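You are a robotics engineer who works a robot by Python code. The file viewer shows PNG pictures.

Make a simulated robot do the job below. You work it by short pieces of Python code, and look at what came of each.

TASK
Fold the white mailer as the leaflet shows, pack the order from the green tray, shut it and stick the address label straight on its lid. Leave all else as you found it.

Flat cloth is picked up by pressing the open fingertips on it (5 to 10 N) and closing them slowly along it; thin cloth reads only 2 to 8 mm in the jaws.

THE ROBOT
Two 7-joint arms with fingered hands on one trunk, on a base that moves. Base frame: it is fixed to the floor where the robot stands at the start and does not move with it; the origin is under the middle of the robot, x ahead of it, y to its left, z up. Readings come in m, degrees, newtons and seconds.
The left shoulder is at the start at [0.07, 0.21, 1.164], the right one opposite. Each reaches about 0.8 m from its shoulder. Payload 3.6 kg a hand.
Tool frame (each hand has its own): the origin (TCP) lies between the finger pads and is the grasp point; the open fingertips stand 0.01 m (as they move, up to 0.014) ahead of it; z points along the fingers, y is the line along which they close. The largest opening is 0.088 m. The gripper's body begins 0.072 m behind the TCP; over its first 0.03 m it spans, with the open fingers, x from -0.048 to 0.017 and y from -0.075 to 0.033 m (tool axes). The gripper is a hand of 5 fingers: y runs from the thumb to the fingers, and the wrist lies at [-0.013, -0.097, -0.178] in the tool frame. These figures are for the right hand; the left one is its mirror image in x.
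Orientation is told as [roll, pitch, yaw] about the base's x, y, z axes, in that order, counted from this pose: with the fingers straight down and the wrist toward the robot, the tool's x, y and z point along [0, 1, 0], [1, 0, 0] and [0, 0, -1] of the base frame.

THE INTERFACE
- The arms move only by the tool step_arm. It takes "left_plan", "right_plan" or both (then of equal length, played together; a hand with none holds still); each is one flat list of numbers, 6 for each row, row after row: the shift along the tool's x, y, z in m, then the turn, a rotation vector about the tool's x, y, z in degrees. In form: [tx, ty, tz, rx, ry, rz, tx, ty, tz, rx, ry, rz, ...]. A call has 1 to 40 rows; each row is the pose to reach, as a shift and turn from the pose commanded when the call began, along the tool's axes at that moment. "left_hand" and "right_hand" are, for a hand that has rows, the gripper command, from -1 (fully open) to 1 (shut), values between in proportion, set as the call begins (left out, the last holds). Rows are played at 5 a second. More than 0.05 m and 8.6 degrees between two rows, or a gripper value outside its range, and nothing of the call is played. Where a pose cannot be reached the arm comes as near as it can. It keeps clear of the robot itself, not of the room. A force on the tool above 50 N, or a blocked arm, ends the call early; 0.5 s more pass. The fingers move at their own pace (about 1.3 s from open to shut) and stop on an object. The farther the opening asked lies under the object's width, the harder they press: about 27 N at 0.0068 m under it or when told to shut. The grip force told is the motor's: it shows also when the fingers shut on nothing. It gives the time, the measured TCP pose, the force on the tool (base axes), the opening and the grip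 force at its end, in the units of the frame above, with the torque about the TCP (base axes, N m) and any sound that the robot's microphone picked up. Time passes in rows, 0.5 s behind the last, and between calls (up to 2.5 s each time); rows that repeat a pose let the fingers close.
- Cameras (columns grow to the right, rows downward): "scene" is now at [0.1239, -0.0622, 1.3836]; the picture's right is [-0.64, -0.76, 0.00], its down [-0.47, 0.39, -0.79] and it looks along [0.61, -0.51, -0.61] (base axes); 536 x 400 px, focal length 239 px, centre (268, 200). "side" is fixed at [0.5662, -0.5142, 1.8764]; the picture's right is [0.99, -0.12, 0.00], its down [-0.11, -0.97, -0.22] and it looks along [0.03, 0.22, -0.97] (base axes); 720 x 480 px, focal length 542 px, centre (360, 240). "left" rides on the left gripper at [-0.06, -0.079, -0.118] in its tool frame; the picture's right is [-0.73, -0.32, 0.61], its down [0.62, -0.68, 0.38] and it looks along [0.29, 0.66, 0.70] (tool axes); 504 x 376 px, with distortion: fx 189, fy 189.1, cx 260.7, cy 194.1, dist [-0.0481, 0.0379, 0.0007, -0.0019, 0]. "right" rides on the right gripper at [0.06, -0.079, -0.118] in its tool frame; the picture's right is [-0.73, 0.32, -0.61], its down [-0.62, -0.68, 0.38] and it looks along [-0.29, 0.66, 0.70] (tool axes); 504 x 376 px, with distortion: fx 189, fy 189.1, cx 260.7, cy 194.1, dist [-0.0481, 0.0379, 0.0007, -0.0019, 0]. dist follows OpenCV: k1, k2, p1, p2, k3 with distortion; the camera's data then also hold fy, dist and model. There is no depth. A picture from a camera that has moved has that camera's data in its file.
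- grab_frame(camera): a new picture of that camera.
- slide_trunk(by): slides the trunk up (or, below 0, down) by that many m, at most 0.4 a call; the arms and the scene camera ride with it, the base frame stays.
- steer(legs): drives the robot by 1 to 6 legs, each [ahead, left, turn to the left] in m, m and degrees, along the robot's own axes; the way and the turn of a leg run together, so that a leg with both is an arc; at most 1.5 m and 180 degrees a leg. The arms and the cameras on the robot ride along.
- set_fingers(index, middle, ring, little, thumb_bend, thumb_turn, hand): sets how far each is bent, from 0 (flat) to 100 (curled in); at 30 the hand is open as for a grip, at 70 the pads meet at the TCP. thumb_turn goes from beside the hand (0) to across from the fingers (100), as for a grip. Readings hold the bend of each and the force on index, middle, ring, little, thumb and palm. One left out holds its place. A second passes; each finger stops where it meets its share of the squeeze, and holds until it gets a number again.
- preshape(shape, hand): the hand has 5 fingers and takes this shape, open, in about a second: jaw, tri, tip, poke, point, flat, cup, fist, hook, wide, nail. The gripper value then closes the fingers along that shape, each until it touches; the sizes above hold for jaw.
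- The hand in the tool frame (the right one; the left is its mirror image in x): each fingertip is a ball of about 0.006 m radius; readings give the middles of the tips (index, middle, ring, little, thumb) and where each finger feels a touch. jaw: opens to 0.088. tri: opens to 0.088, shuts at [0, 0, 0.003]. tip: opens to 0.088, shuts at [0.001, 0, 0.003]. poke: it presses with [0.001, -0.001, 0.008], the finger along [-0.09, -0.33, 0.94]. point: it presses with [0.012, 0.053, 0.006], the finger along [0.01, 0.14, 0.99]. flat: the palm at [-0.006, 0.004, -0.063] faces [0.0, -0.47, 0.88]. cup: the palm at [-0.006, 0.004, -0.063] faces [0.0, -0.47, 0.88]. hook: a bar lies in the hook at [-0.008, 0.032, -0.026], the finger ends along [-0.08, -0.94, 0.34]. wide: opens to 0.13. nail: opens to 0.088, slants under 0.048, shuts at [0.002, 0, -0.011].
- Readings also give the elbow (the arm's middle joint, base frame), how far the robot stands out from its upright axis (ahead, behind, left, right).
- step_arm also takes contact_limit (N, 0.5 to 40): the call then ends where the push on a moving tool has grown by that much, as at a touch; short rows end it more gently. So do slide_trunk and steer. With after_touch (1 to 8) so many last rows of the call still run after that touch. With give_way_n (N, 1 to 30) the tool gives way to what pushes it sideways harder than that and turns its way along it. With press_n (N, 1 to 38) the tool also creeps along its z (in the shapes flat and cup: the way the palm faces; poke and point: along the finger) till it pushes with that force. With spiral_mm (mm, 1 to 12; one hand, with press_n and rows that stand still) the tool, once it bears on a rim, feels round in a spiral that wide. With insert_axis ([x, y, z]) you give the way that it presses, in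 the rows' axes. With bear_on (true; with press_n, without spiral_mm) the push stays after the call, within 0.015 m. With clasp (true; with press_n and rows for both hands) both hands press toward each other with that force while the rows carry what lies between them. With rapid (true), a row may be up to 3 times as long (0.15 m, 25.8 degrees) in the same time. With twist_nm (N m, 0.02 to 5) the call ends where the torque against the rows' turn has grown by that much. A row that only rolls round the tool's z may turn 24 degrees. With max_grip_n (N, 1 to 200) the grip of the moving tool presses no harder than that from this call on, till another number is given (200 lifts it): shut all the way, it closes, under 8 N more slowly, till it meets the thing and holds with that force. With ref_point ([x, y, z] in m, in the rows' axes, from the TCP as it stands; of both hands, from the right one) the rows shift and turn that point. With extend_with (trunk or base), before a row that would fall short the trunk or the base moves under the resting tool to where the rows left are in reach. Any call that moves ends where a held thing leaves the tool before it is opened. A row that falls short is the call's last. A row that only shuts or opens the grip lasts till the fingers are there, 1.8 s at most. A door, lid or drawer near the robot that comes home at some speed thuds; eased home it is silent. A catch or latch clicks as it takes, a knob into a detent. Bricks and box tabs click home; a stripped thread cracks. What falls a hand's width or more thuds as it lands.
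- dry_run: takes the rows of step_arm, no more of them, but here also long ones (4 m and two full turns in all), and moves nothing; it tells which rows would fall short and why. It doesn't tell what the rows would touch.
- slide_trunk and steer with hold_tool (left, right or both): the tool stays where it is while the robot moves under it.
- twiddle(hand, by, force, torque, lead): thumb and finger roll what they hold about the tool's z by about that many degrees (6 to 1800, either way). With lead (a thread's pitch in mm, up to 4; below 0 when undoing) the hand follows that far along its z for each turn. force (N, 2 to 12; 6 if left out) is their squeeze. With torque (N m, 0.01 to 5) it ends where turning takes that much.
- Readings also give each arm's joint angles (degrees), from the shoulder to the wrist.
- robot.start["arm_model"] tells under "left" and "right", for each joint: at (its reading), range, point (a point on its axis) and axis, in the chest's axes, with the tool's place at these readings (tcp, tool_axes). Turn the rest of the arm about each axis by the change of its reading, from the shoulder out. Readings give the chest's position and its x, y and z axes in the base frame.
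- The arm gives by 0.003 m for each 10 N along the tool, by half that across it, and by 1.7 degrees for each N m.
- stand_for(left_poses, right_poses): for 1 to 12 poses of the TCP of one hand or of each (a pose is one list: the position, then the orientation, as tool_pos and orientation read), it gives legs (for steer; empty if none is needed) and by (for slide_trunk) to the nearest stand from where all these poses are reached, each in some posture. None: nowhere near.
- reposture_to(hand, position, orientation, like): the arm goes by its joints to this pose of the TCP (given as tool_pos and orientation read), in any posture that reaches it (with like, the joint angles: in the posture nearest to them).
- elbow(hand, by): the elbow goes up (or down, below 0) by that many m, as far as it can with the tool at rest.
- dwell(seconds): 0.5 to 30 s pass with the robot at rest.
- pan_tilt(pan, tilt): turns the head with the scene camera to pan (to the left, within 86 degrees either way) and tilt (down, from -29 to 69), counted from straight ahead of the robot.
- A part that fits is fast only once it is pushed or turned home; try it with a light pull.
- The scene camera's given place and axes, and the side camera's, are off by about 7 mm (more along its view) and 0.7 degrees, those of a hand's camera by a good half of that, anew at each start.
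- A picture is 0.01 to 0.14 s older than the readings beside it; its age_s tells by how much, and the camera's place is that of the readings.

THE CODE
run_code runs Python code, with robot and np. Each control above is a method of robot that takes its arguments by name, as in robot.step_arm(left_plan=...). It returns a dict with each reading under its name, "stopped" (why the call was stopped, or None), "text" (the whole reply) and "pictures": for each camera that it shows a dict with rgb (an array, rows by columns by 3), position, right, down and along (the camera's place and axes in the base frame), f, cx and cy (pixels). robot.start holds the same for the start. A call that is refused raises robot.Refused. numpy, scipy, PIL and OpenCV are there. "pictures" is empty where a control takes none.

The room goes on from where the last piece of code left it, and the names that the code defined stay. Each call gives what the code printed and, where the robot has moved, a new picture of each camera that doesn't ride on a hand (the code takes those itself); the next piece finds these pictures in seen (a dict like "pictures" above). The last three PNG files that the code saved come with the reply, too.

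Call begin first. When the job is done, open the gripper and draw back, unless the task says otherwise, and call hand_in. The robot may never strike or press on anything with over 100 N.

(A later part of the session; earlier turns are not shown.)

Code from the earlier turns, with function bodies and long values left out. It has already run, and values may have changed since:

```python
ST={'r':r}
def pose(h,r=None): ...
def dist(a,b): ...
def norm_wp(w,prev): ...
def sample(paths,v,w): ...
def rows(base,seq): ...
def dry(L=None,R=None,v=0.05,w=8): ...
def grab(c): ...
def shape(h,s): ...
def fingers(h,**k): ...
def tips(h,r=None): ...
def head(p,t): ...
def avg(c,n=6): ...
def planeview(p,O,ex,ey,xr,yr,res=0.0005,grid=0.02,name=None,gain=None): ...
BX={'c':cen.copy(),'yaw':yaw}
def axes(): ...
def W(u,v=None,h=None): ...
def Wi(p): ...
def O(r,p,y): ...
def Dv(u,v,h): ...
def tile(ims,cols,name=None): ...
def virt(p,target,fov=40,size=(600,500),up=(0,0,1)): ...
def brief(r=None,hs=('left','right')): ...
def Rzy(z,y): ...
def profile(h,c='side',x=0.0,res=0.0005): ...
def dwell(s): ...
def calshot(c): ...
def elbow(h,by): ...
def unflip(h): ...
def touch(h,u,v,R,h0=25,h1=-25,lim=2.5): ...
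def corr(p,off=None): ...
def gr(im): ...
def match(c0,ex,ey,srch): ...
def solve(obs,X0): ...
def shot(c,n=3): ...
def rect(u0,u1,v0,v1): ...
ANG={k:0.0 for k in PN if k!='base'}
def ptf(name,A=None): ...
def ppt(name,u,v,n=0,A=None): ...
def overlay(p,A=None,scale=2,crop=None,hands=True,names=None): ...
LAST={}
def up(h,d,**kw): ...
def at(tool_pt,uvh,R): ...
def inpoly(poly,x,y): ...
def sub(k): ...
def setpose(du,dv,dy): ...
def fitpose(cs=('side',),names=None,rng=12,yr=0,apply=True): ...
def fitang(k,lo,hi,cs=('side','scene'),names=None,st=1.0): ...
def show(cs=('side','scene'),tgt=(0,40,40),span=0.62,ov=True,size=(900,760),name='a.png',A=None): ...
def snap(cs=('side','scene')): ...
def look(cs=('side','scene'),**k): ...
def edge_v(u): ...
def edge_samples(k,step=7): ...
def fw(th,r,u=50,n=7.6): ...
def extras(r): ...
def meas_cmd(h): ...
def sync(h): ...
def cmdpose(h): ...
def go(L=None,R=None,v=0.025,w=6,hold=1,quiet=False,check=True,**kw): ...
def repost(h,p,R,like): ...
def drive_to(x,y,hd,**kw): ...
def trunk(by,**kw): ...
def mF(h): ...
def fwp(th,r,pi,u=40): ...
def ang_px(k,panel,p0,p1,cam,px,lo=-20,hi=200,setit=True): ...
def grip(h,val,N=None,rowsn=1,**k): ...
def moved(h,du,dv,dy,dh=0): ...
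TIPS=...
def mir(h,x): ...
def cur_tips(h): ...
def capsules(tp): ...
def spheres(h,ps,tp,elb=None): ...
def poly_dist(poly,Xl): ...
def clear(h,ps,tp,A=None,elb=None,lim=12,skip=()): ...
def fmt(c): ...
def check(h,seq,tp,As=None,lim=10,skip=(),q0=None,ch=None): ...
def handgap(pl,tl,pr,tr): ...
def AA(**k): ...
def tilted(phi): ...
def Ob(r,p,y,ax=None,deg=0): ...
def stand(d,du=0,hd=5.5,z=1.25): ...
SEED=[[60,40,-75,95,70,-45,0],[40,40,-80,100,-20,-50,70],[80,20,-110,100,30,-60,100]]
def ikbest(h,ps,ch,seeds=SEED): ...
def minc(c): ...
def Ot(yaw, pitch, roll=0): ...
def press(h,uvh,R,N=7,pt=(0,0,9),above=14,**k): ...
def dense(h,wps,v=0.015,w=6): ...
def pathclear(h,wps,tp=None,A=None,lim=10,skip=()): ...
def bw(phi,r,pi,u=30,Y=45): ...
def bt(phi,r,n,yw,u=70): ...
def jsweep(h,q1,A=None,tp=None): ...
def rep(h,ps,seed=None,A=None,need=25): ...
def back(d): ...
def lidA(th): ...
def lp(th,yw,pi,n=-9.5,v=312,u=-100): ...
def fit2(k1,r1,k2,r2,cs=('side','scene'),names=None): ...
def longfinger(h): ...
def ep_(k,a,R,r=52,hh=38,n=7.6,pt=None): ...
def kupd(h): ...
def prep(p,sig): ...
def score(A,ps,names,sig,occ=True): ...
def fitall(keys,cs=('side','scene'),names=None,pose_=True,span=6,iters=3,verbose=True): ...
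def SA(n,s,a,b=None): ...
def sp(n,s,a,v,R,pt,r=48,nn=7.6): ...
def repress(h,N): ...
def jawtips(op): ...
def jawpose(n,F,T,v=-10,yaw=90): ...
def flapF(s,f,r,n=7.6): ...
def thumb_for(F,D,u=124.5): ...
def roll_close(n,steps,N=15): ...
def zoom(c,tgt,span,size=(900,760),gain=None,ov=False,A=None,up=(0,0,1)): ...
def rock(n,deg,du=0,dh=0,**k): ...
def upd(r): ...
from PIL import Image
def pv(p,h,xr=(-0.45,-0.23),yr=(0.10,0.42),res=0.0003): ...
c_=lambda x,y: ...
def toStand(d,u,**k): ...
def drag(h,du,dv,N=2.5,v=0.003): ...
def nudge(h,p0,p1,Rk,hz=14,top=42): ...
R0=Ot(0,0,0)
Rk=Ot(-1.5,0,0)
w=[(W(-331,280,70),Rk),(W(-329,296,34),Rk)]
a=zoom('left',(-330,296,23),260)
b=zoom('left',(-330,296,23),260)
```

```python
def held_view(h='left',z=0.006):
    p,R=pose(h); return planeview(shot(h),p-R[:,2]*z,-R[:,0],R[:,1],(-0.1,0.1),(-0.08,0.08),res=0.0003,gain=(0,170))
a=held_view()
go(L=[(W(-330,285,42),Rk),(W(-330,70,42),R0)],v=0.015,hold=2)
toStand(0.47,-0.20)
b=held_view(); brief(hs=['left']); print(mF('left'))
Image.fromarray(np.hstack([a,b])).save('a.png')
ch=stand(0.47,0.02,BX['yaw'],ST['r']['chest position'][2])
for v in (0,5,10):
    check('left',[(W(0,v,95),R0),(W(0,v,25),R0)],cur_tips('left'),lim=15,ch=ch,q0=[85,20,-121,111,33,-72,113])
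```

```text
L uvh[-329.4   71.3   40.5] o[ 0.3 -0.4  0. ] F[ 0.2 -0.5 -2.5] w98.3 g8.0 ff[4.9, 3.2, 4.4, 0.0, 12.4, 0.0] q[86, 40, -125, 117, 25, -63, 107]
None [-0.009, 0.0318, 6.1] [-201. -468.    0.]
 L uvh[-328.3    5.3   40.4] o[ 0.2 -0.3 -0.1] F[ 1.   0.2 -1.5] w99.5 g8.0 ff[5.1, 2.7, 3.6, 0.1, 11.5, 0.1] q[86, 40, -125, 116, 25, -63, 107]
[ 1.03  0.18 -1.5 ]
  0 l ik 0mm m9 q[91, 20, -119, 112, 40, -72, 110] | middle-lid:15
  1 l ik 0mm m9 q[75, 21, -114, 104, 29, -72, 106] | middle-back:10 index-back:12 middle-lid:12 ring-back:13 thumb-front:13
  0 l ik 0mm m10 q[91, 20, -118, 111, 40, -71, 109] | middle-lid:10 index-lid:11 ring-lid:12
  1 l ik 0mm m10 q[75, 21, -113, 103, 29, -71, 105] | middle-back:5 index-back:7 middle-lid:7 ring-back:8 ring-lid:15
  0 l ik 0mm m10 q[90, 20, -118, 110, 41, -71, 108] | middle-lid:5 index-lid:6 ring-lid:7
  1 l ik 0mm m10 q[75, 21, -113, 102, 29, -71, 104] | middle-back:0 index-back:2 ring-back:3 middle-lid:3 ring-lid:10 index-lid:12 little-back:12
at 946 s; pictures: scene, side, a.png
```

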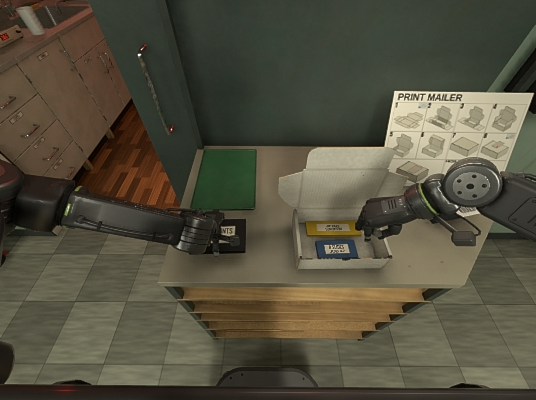

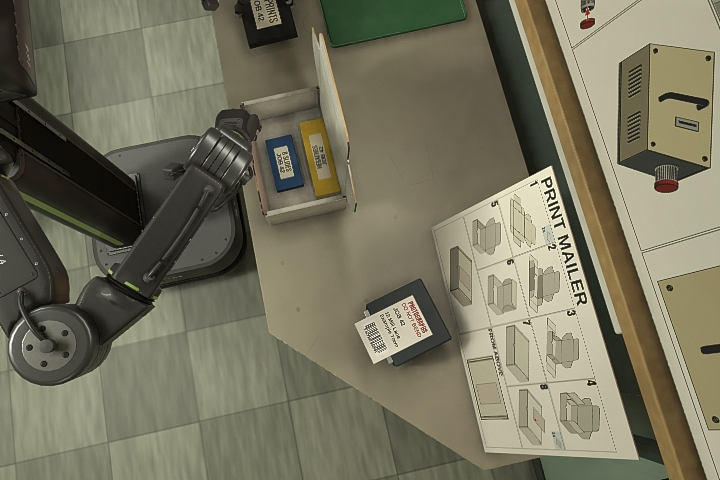

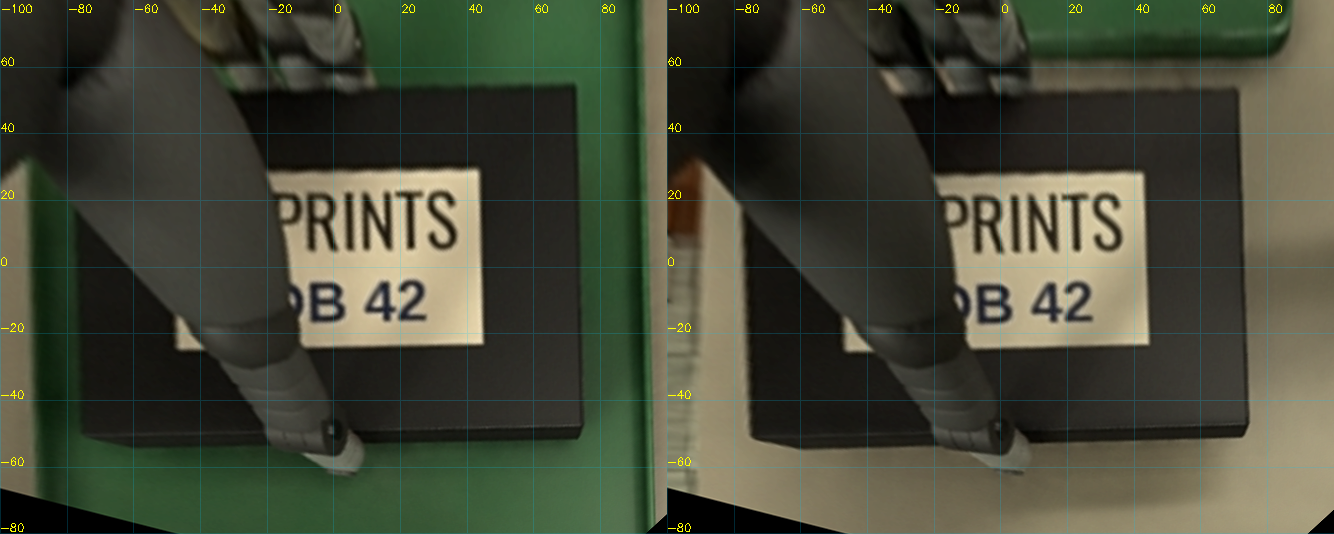

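```python
Rk=Ot(-1.3,0,0)
go(L=[(W(-328,-3,102),Rk)],v=0.015,quiet=True)
toStand(0.47,0.02)
snap(('side','scene')); fitall(['back','lid','front'],span=3)
Rk=Ot(-1.3,0,0)
go(L=[(W(2,-1,100),Rk),(W(2,-1,40),Rk)],v=0.015,hold=3,contact_limit=4)
snap(('side','left'))
Image.fromarray(np.hstack([planeview(LAST['side'],W(0,0,46),axes()[:,0],axes()[:,1],(-0.12,0.12),(-0.09,0.09),res=0.0003),planeview(LAST['left'],W(0,0,46),axes()[:,0],axes()[:,1],(-0.12,0.12),(-0.09,0.09),res=0.0003,gain=(0,170))])).save('a.png')
```

```text
None [0.0141, -0.1896, 5.8] [  22. -472.    0.]
fit {'back': 87.0, 'lid': -1.0, 'front': 85.7, '_u': -0.4, '_v': 0.9, '_y': -0.1} 197
 L uvh[ 1.1 -1.3 38.7] o[-0.2  0.1 -1.5] F[-0.6 -0.4 -1.1] w98.0 g7.8 ff[4.4, 2.9, 4.7, 0.1, 12.0, 0.1] q[84, 20, -122, 108, 32, -68, 112]
at 957 s; pictures: scene, side, a.png
```

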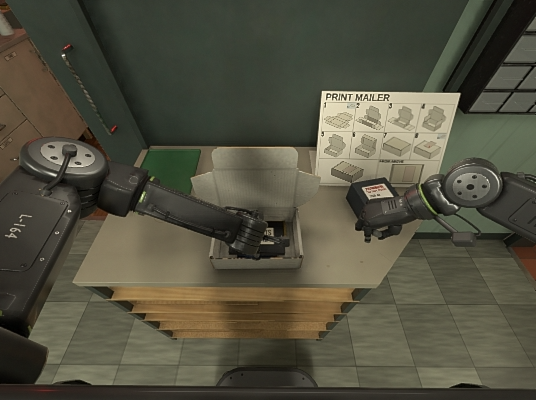

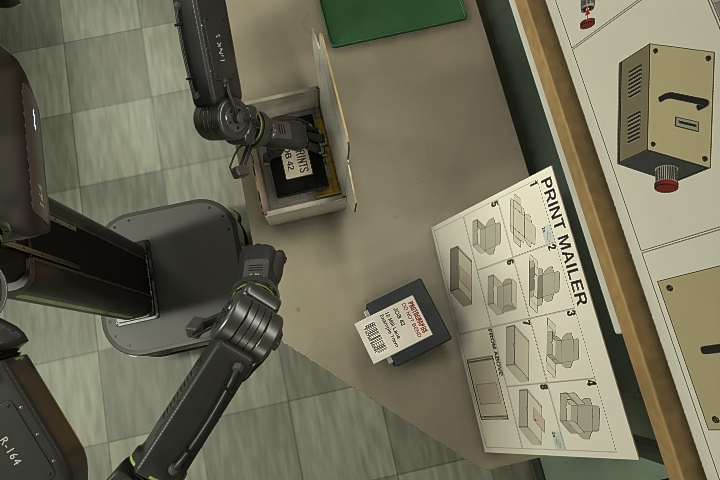

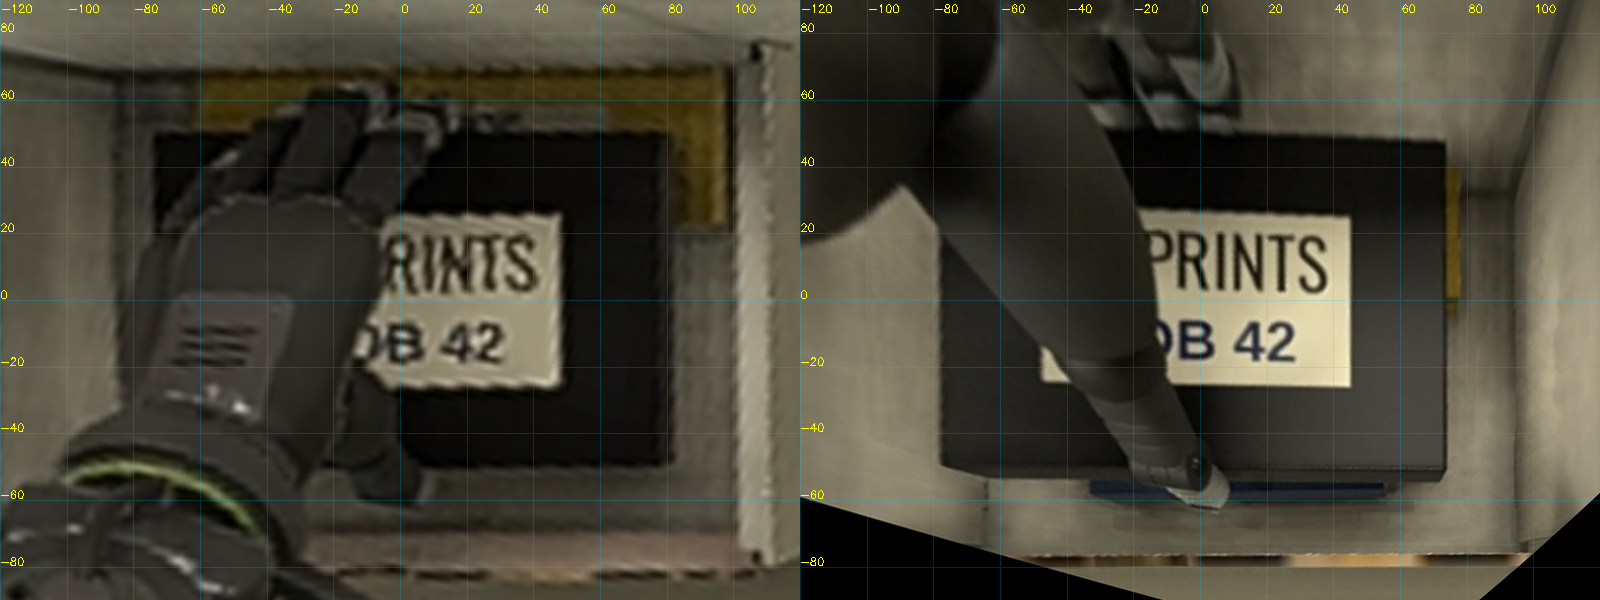

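```python
go(L=[(W(2,1,38),Rk)],v=0.005,hold=2,quiet=True)
go(L=[(W(2,1,17),Rk)],v=0.003,contact_limit=2.5)
grip('left',1-108/65,rowsn=4); sync('left')
up('left',20,v=0.005)
go(L=[(W(0,-3,95),R0)],v=0.015,hold=3)
snap(('side','left','scene'))
Image.fromarray(np.hstack([planeview(LAST['side'],W(0,0,33),axes()[:,0],axes()[:,1],(-0.12,0.12),(-0.09,0.09),res=0.0003),planeview(LAST['left'],W(0,0,33),axes()[:,0],axes()[:,1],(-0.12,0.12),(-0.09,0.09),res=0.0003,gain=(0,170))])).save('a.png')
```

```text
STOPPED (8 rows): stopped in row 6 (left hand): the force on the tool changed by as much as was asked; the commanded pose now li
 L uvh[ 2.2  1.2 25.9] o[-0.2  0.2 -1.5] F[1.1 0.1 0.1] w99.5 g7.8 ff[4.4, 3.2, 4.2, 0.0, 11.8, 0.0] q[82, 20, -122, 106, 31, -68, 112]
 L uvh[ 2.1  1.1 26.1] o[-0.2  0.1 -1.5] F[-1.1 -0.6  0.6] w107.3 g0.0 ff[0.0, 0.0, 0.0, 0.1, 0.1, 0.0] q[82, 20, -122, 106, 31, -68, 112]
 L uvh[ 2.1  0.8 46.6] o[-0.2  0.1 -1.5] F[ 0.5 -0.4  0.2] w107.3 g0.0 ff[0.0, 0.0, 0.0, 0.0, 0.0, 0.0] q[84, 21, -121, 109, 33, -69, 111]
 L uvh[ 1.3 -2.8 94.4] o[ 0.2 -0.2  0.2] F[ 0.6 -0.2  0.5] w107.3 g0.0 ff[0.0, 0.0, 0.1, 0.1, 0.0, 0.0] q[89, 23, -118, 115, 38, -74, 110]
at 965 s; pictures: scene, side, a.png
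```

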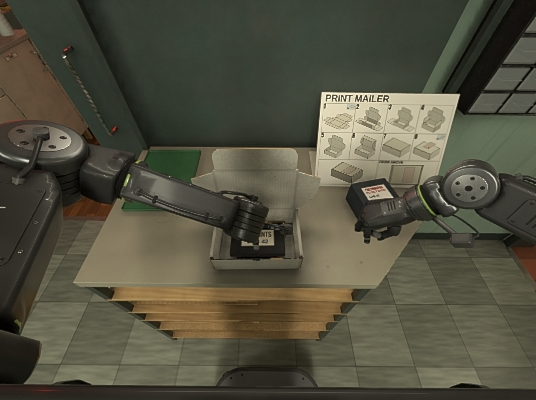

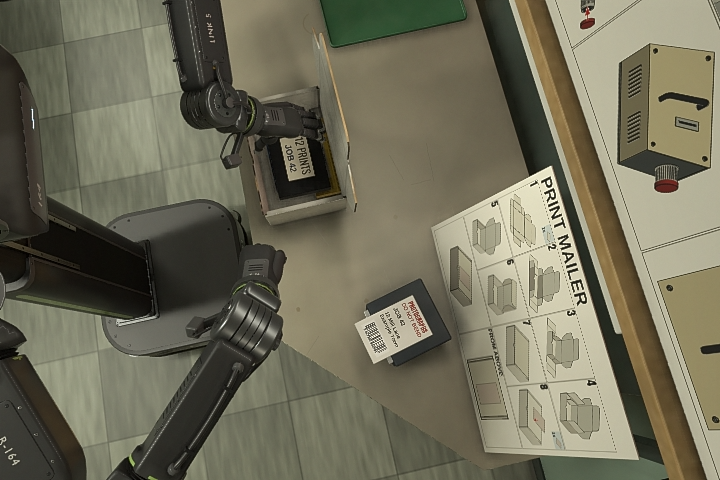

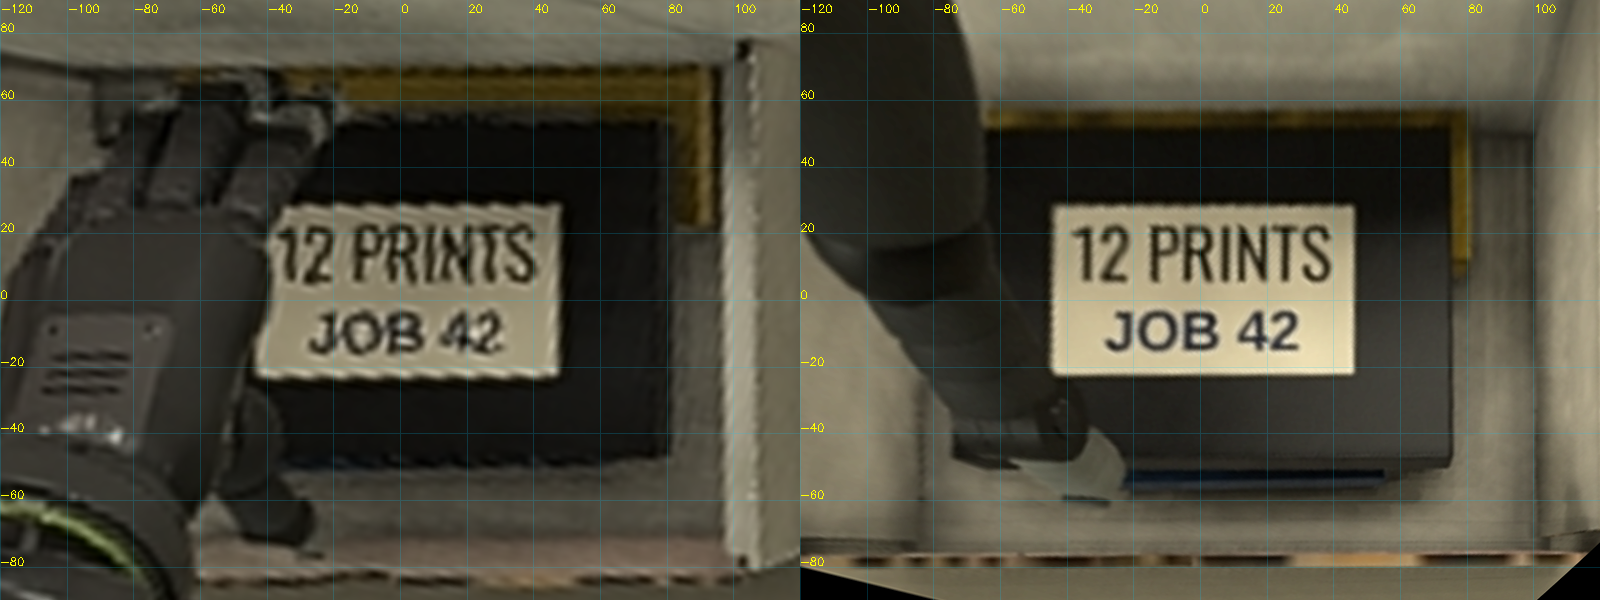

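```python
import itertools,time
print(ST['r']['chest position'],ST['r']['robot x, y, heading'])
for t in (0,50,100): print(t,ppt('tuck',0,288+53,-7.6,AA(tuck=t)).round(0),ppt('lid',0,280,7.6).round(0))
tpL=np.array(TIPS['long'],float); tpL[0]=[10,76,-13]
def braceP(R,th,u=0,tp=None,dn=0):
    tp=tpL if tp is None else tp
    return at(mir('left',tp[0]),ppt('lid',u,280-17*th/100,7.6+dn),R)
def pushP(R,th,u=0,tp=None,t=53,dn=0):
    tp=np.array(TIPS['poke']) if tp is None else tp
    return at(tp[0],ppt('tuck',u,288+t,-7.6-dn,AA(tuck=th)),R)
def mc(d,sk=('index',)): 
    v=[x for k,x in d.items() if k[0] not in sk]; return min(v) if v else 30
for z in (1.25,1.35):
  ch=stand(0.45,0.02,BX['yaw'],z); res=[]
  for yw,pt,rl in itertools.product((-20,-40,-60),(-25,-40,-55),(0,-25,25)):
    R=Ot(yw,pt,rl); c=30; ci=30
    for th in (0,100):
        d=clear('left',braceP(R,th),tpL,AA(tuck=th),lim=30); c=min(c,mc(d)); ci=min(ci,d.get(('index','tuck'),30) if th else 30)
    m,q,_=ikbest('left',braceP(R,0),ch); res.append((round(min(c,m,ci*3)),yw,pt,rl,round(c),round(ci),round(m),np.round(q).astype(int).tolist()))
  print(z); [print(' L',x) for x in sorted(res)[::-1][:4]]
  res=[]
  for yw,pt,rl in itertools.product((50,70,90,105),(-10,-25,-40),(0,-20,20)):
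    R=Ot(yw,pt,rl); c=30; m=99; ci=30
    for th in (0,50,100):
        d=clear('right',pushP(R,th),TIPS['poke'],AA(tuck=th),lim=30); c=min(c,mc(d)); ci=min(ci,d.get(('index','tuck'),30))
        if th!=50: mm,q,_=ikbest('right',pushP(R,th),ch,SEED[:1]); m=min(m,mm)
    res.append((round(min(c*1.5,m,(ci+3)*10)),yw,pt,rl,round(c),round(ci,1),round(m),np.round(q).astype(int).tolist()))
  [print(' R',x) for x in sorted(res)[::-1][:5]]
```

```text
[0.0191, -0.1921, 1.2702] [0.0141, -0.1896, 5.8]
0 [  0. 100. 267.] [  0.  80. 207.]
50 [  0.  56. 257.] [  0.  80. 207.]
100 [  0.  35. 216.] [  0.  80. 207.]
1.25
 L (23, -20, -55, -25, 23, 15, 27, [-5, 10, -30, 117, -35, -21, 65])
 L (20, -40, -55, -25, 20, 15, 31, [6, 30, -34, 113, 16, -8, 38])
 L (19, -20, -55, 0, 19, 15, 26, [2, 22, -36, 118, -42, -26, 58])
 L (12, -40, -55, 0, 12, 15, 32, [11, 35, -37, 112, 7, -6, 27])
 R (23, 50, -10, 0, 15, np.float64(-0.3), 23, [75, 35, -77, 116, 57, -58, 34])
 R (22, 70, -10, 0, 15, np.float64(-0.6), 24, [74, 35, -74, 107, 80, -53, -1])
 R (21, 50, -10, 20, 14, np.float64(-0.3), 26, [68, 37, -70, 108, 77, -51, 25])
 R (21, 50, -25, 0, 14, np.float64(-0.7), 22, [60, 40, -68, 122, 40, -48, 34])
 R (16, 70, -10, 20, 11, np.float64(-0.3), 17, [71, 33, -71, 95, 102, -57, -9])
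1.35
 L (23, -20, -55, -25, 23, 15, 40, [13, 27, -60, 98, -79, -39, 132])
 L (20, -40, -55, -25, 20, 15, 49, [7, 29, -42, 95, 28, 11, 23])
 L (19, -20, -55, 0, 19, 15, 37, [20, 34, -69, 99, -75, -44, 111])
 L (12, -40, -55, 0, 12, 15, 51, [8, 30, -41, 93, 13, 11, 15])
 R (23, 50, -10, 0, 15, np.float64(-0.3), 29, [59, 34, -77, 111, 44, -52, 30])
 R (22, 70, -10, 0, 15, np.float64(-0.6), 31, [62, 34, -76, 103, 72, -45, -7])
 R (21, 50, -10, 20, 14, np.float64(-0.3), 33, [56, 36, -72, 102, 70, -43, 18])
 R (21, 50, -25, 0, 14, np.float64(-0.7), 29, [45, 38, -69, 115, 29, -38, 30])
 R (16, 70, -10, 20, 11, np.float64(-0.3), 22, [60, 31, -72, 89, 98, -51, -19])
at 965 s; pictures: none, as the robot has not moved
```

```python
go(L=[(W(-40,-30,100),Ot(-15,-10,0))],v=0.02,left_hand=0.5,quiet=True)
trunk(0.08)
toStand(0.455,0.02)
shape('left','point'); dwell(0.7); fingers('left',index=10); dwell(1); sync('left')
tL=cur_tips('left'); print(np.round(tL).tolist(),ST['r']['left_bend'])
brief()
RL=Ot(-30,-45,-15); RR=Ot(65,-12,0)
tR=cur_tips('right')
for th in (0,50,100):
    a=braceP(RL,th,tp=tL); b=pushP(RR,th,tp=tR)
    check('left',[a],tL,AA(tuck=th),lim=25); check('right',[b],tR,AA(tuck=th),lim=25); print(handgap(a,tL,b,tR))
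```

```text
chest [0.0202, -0.1904, 1.3436]
None [0.0337, -0.1869, 6.0] [  23. -453.    0.]
[[8.0, 69.0, -8.0], [-8.0, -7.0, -49.0], [-21.0, -7.0, -53.0], [-32.0, -8.0, -56.0], [15.0, 26.0, -22.0]] [12.0, 100.0, 100.0, 100.0, 98.0, 87.0]
 L uvh[-42.8 -12.6 179. ] o[  0.  -10.  -14.9] F[-0.2 -0.8  1.3] w30.2 g0.0 ff[0.0, 0.0, 0.1, 0.0, 0.1, 0.1] q[92, 35, -127, 130, 15, -69, 109]
 R uvh[237.3 -70.9 256.8] o[ 0.1  0.  80.3] F[-0.3 -0.3  0.1] w0.1 g0.2 ff[0.1, 0.1, 0.1, 0.1, 0.1, 0.1] q[49, 74, -56, 124, 101, -61, -40]
  0 l ik 0mm m35 q[42, 46, -90, 109, -55, -40, 125] | index-lid:-0 index-tuck:3
  0 r ik 0mm m29 q[65, 28, -68, 91, 76, -52, -11] | index-tuck:-0 thumb-tuck:16 middle-tuck:20
(50, 'index', 'index')
  0 l ik 0mm m36 q[41, 45, -89, 108, -57, -40, 127] | index-lid:-0 index-tuck:10
  0 r ik 0mm m30 q[62, 32, -69, 103, 69, -51, -2] | index-tuck:-0 thumb-tuck:21
(38, 'index', 'index')
  0 l ik 0mm m38 q[40, 44, -89, 106, -59, -40, 128] | index-lid:-0 index-tuck:1 palm-tuck:1 middle-tuck:4 ring-tuck:11 little-tuck:17
  0 r ik 0mm m32 q[55, 33, -69, 105, 63, -49, -1] | index-tuck:-0
(15, 'index', 'index')
at 974 s; pictures: scene, side
```

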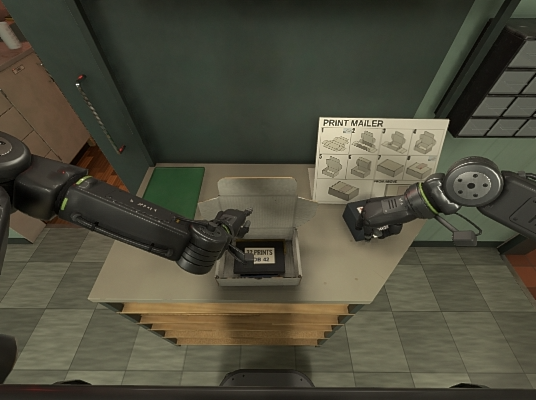

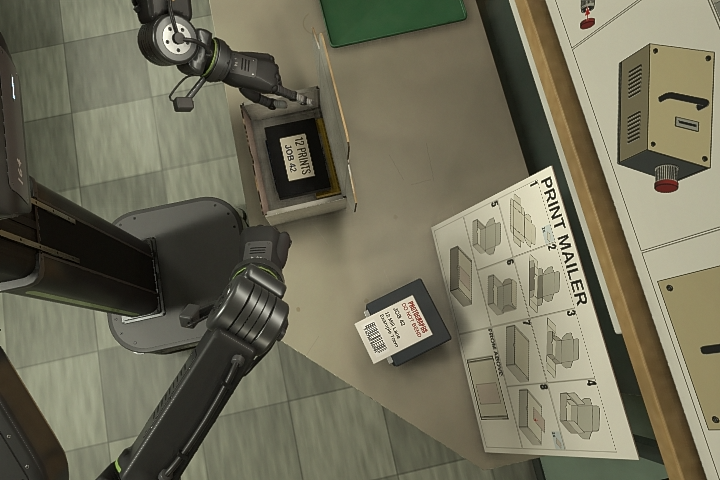

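```python
RL=Ot(-28,-60,-15)
for th in (0,100,106):
    a=braceP(RL,th,tp=tL); check('left',[a],tL,AA(tuck=th),lim=25)
wL=[at(mir('left',tL[0]),(-20,50,200),Ot(-20,-35,-8)),braceP(RL,0,tp=tL,dn=15)]
wR=[(W(180,0,310),Ot(72,-8,0)),(W(60,90,320),RR),(pushP(RR,0,tp=tR,dn=14)[0]+[0,0,0.05],RR),pushP(RR,0,tp=tR,dn=14)]
pathclear('left',wL,lim=25); pathclear('right',wR,lim=25)
check('left',wL,tL); check('right',wR,tR)
print(dry(L=wL,R=wR) if False else '')
```

```text
0 l ik 0mm m29 q[34, 37, -86, 97, -80, -52, 141] | index-lid:-0 index-tuck:3
  0 l ik 0mm m28 q[33, 36, -87, 93, -83, -52, 144] | index-lid:-0 index-tuck:10 palm-tuck:19 wrist-front:21 wrist-sideL:22 middle-tuck:22 wrist-efL:22 wrist-rimL:24 wrist-inL:24
  0 l ik 0mm m28 q[33, 36, -87, 93, -83, -52, 144] | index-lid:-0 index-tuck:6 palm-tuck:14 middle-tuck:17 wrist-front:20 wrist-sideL:21 wrist-efL:22 ring-tuck:23 wrist-rimL:23 wrist-inL:23
 path left index-lid:15 index-tuck:16
 path right thumb-tuck:9 index-tuck:13
  0 l ik 0mm m22 q[44, 48, -93, 122, -34, -57, 103] | 
  1 l ik 0mm m34 q[25, 38, -77, 100, -84, -47, 138] | 
  0 r ik 0mm m23 q[63, 63, -62, 116, 101, -58, -28] | 
  1 r ik 0mm m29 q[73, 39, -71, 99, 87, -52, -12] | 
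  2 r ik 0mm m31 q[77, 28, -75, 89, 85, -50, -10] | 
  3 r ik 0mm m35 q[72, 28, -76, 87, 83, -46, -12] | thumb-tuck:9
at 974 s; pictures: none, as the robot has not moved
```

```python
go(L=wL,v=0.02,hold=3)
go(R=wR,v=0.02,hold=3)
snap(('side','scene','left','right')); fitall(['back','lid','tuck'],span=3)
show(('side','scene','left','right'),tgt=(0,60,190),span=0.42,size=(800,600))
print(Wi(tips('left'))[0],Wi(tips('right'))[0])
```

```text
L uvh[ -5.2  36.3 143.8] o[-28.1 -56.6  -4. ] F[-0.3  0.   0. ] w33.4 g0.1 ff[0.0, 0.0, 0.1, 0.0, 0.0, 0.0] q[50, 36, -110, 100, -70, -67, 144]
 R uvh[  3.2 115.9 266.5] o[  0.2 -11.8  64.9] F[-0.7 -0.   0.1] w0.1 g0.1 ff[0.0, 0.0, 0.0, 0.0, 0.0, 0.1] q[63, 25, -63, 88, 75, -54, -14]
fit {'back': 87.0, 'lid': -1.0, 'tuck': 0.2, '_u': 1.5, '_v': -0.9, '_y': 0.0} 170
[ -2.0968  65.152  212.7057] [ -1.1376 115.583  263.2498]
at 983 s; pictures: scene, side, a.png
```

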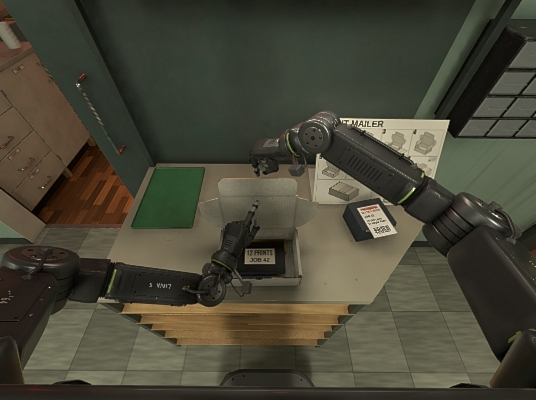

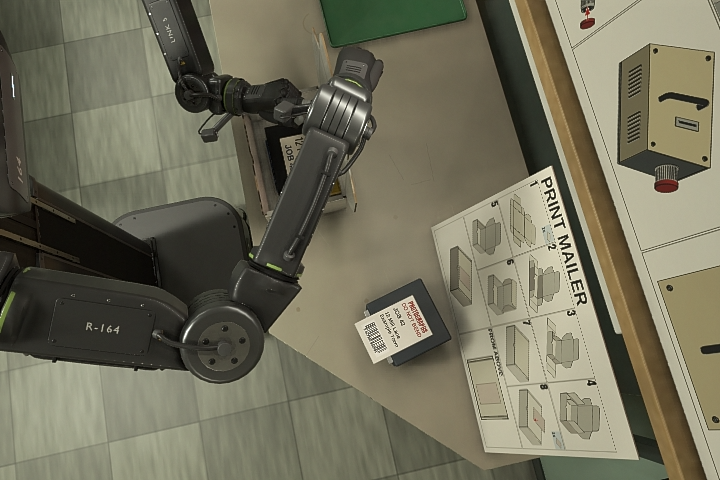

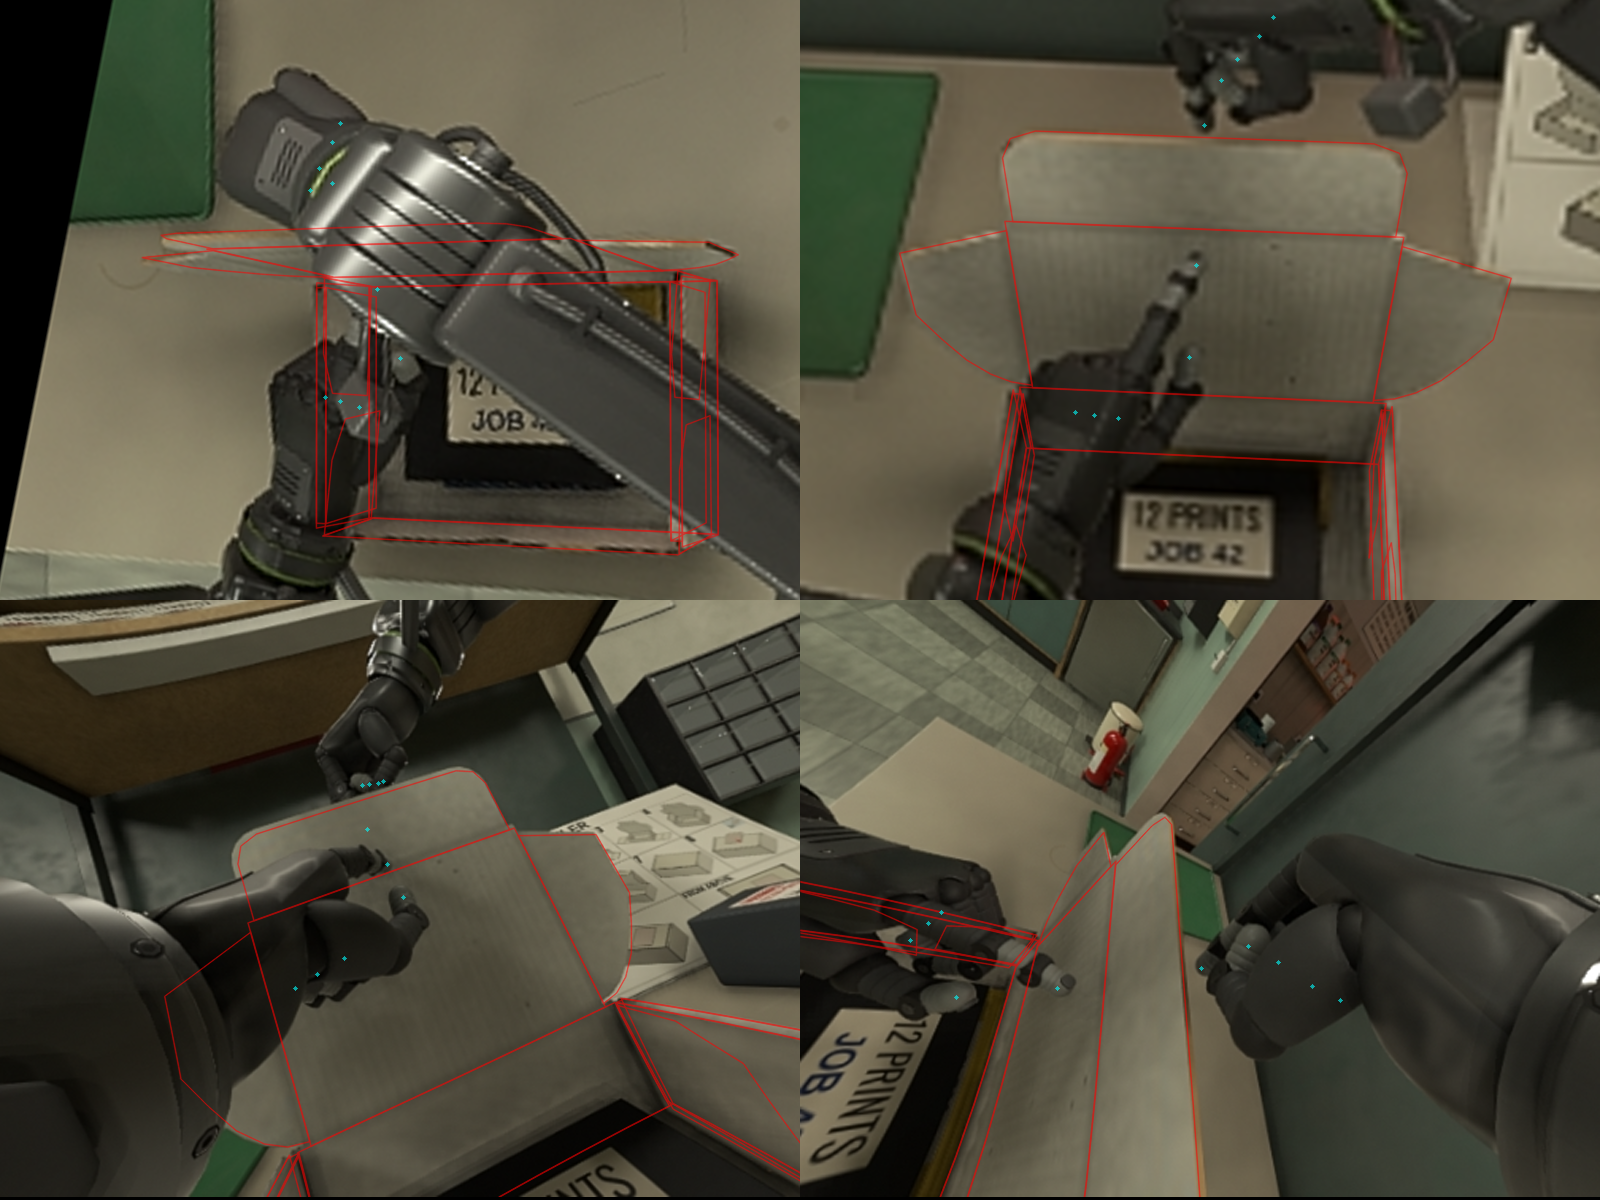

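```python
tL=cur_tips('left'); tR=cur_tips('right'); print(tL[0],tR[0])
LID0=1.0
def tuckstep(th,lid=LID0):
    A=AA(lid=lid,tuck=th); t=56-4*np.clip(th/40,0,1)
    b=at(tR[0],ppt('tuck',0,288+t,-7.6,A),RR)
    a=at(mir('left',tL[0]),ppt('lid',0,279-16*np.clip(th/100,0,1.1),7.6,A),RL)
    return a,b
def runtuck(ths,**k):
    S=[tuckstep(t) for t in ths]
    go(L=[s[0] for s in S],R=[s[1] for s in S],v=0.003,hold=3,quiet=True,**k); r=ST['r']
    print(ths[-1],'L',Wi(tips('left'))[0].round(0),r['left_finger forces'][0],mF('left'),'R',Wi(tips('right'))[0].round(0),r['right_finger forces'][0],mF('right'))
runtuck([-8]); runtuck([0]); runtuck([6]); runtuck([12]); runtuck([20]); runtuck([30])
snap(('side','scene','left','right')); ANG['tuck']=26; ANG['lid']=1; fitall(['lid','tuck'],cs=('scene','left','right'),span=8)
show(('side','scene','left','right'),tgt=(0,60,190),span=0.42,size=(800,600))
```

```text
[  8.3  71.7 -10.9] [2.3 1.3 3.6]
-8 L [ -1.  75. 207.] 0.1 [0.04 0.31 0.18] R [ -1. 100. 269.] 0.0 [ 0.03  0.05 -0.08]
0 L [ -1.  76. 207.] 0.0 [-0.15  0.14 -0.15] R [ -1.  93. 270.] 0.1 [-0.19  0.03  0.18]
6 L [ -1.  75. 204.] 2.0 [ 0.17 -2.21  0.41] R [  1.  86. 270.] 1.4 [ 0.27  1.81 -0.26]
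12 L [ -1.  73. 205.] 3.5 [-0.26 -3.28 -0.28] R [  2.  81. 270.] 2.4 [-0.32  2.46  0.81]
20 L [ -2.  73. 204.] 5.1 [-0.5  -4.58  0.13] R [  2.  73. 269.] 4.0 [-0.35  3.6   2.01]
30 L [ -1.  72. 204.] 4.6 [-0.61 -5.37 -0.96] R [  1.  66. 268.] 4.5 [0.56 3.93 3.2 ]
fit {'lid': 5.0, 'tuck': 34.0, '_u': 3.0, '_v': 1.0, '_y': 0.2} 104
at 992 s; pictures: scene, side, a.png
```

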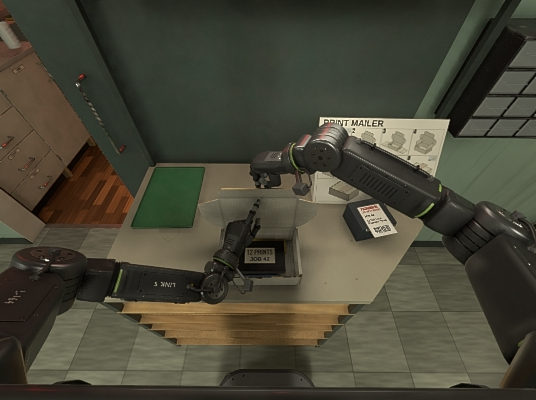

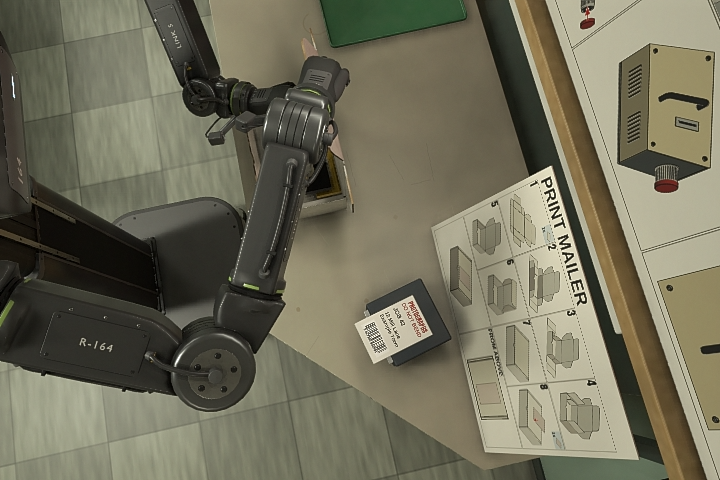

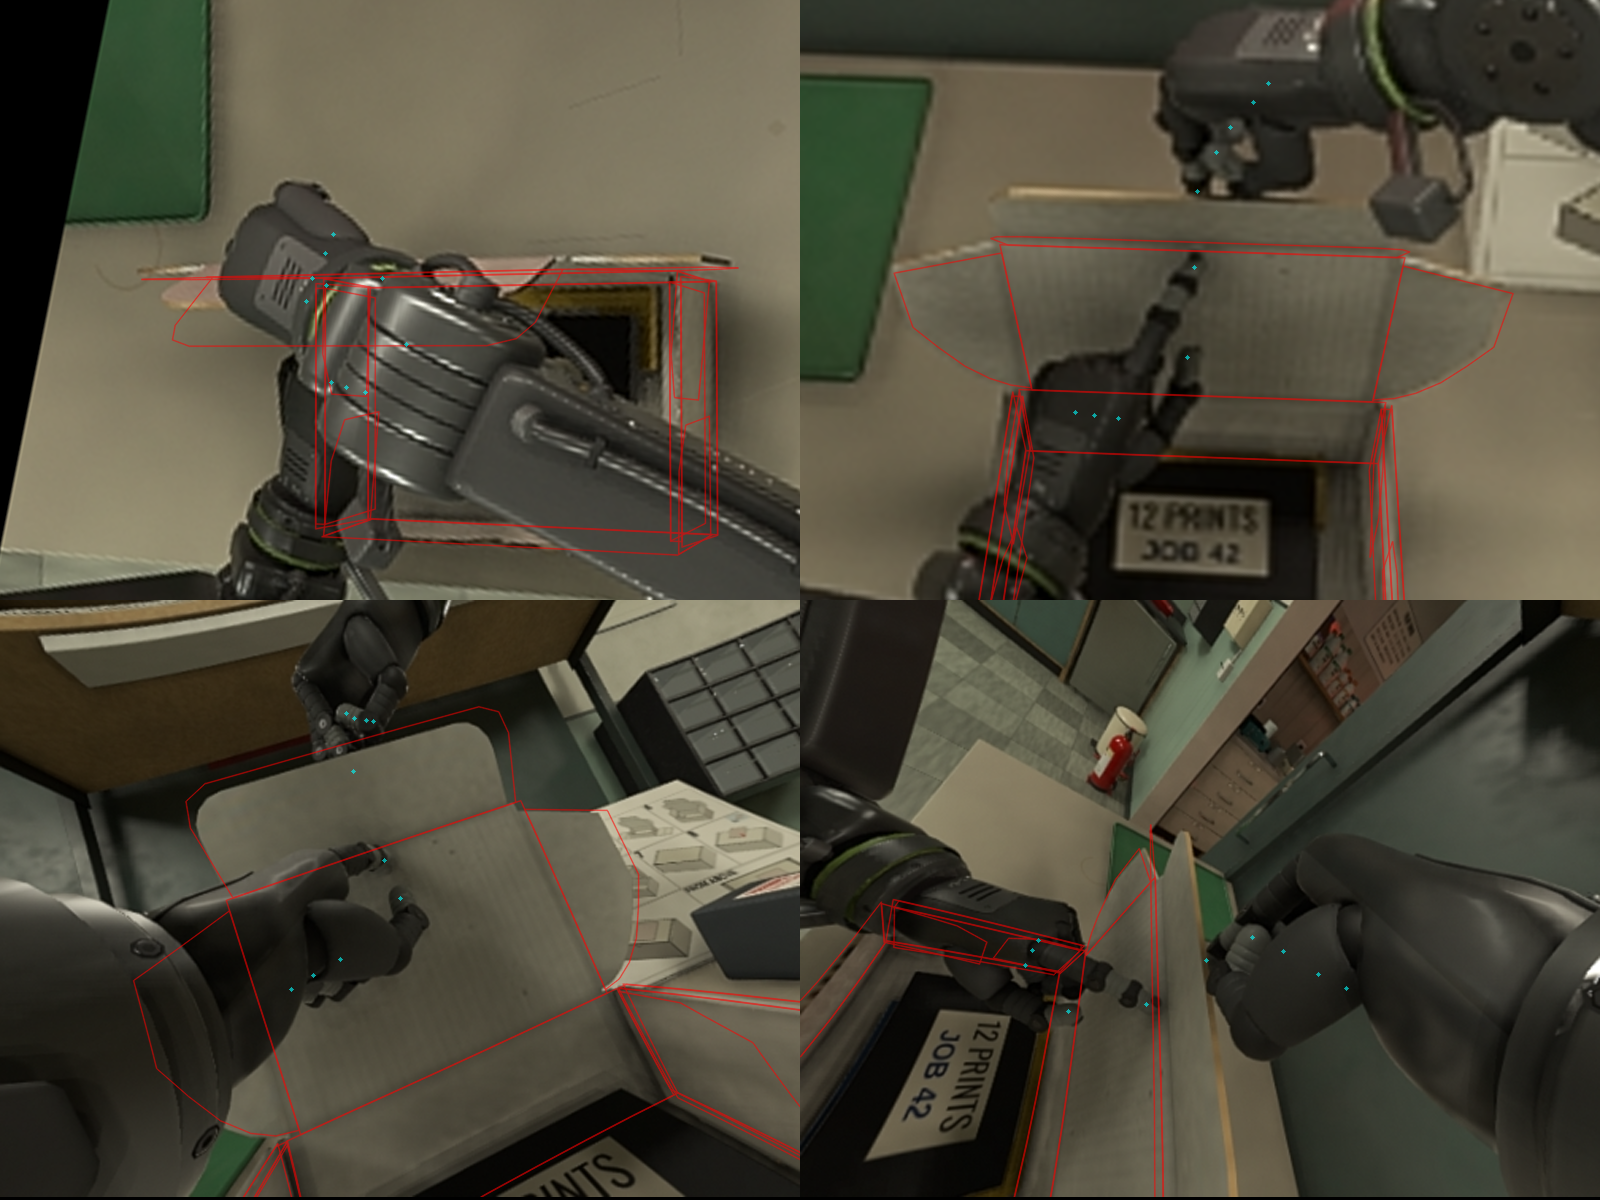

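```python
setpose(0,0,-0.2); setpose(-4,-1,0)
runtuck([35,40]); runtuck([45,50]); runtuck([55,60]); runtuck([65,70]); runtuck([75,80])
snap(('side','scene','left','right')); ANG['tuck']=76; ANG['lid']=1.5; fitall(['lid','tuck'],cs=('scene','left','right'),span=3,pose_=False)
show(('side','scene','left','right'),tgt=(0,60,190),span=0.42,size=(800,600))
```

```text
40 L [  2.  71. 206.] 5.1 [-1.18 -5.41 -0.48] R [  0.  57. 264.] 5.1 [2.01 4.1  3.79]
50 L [ -1.  71. 206.] 4.7 [-1.09 -4.87 -0.87] R [  0.  52. 259.] 5.2 [1.8  2.99 4.86]
60 L [  1.  69. 205.] 3.2 [-1.06 -3.26  0.13] R [  1.  44. 252.] 5.2 [0.82 1.58 5.35]
70 L [  1.  71. 204.] 2.7 [-0.41 -2.98  0.8 ] R [ -1.  37. 245.] 5.1 [-0.08  0.99  5.31]
80 L [  2.  70. 203.] 1.7 [-0.39 -1.64  0.31] R [  0.  36. 237.] 4.3 [-0.21  0.41  4.7 ]
fit {'lid': 1.5, 'tuck': 75.2} 125
at 1001 s; pictures: scene, side, a.png
```

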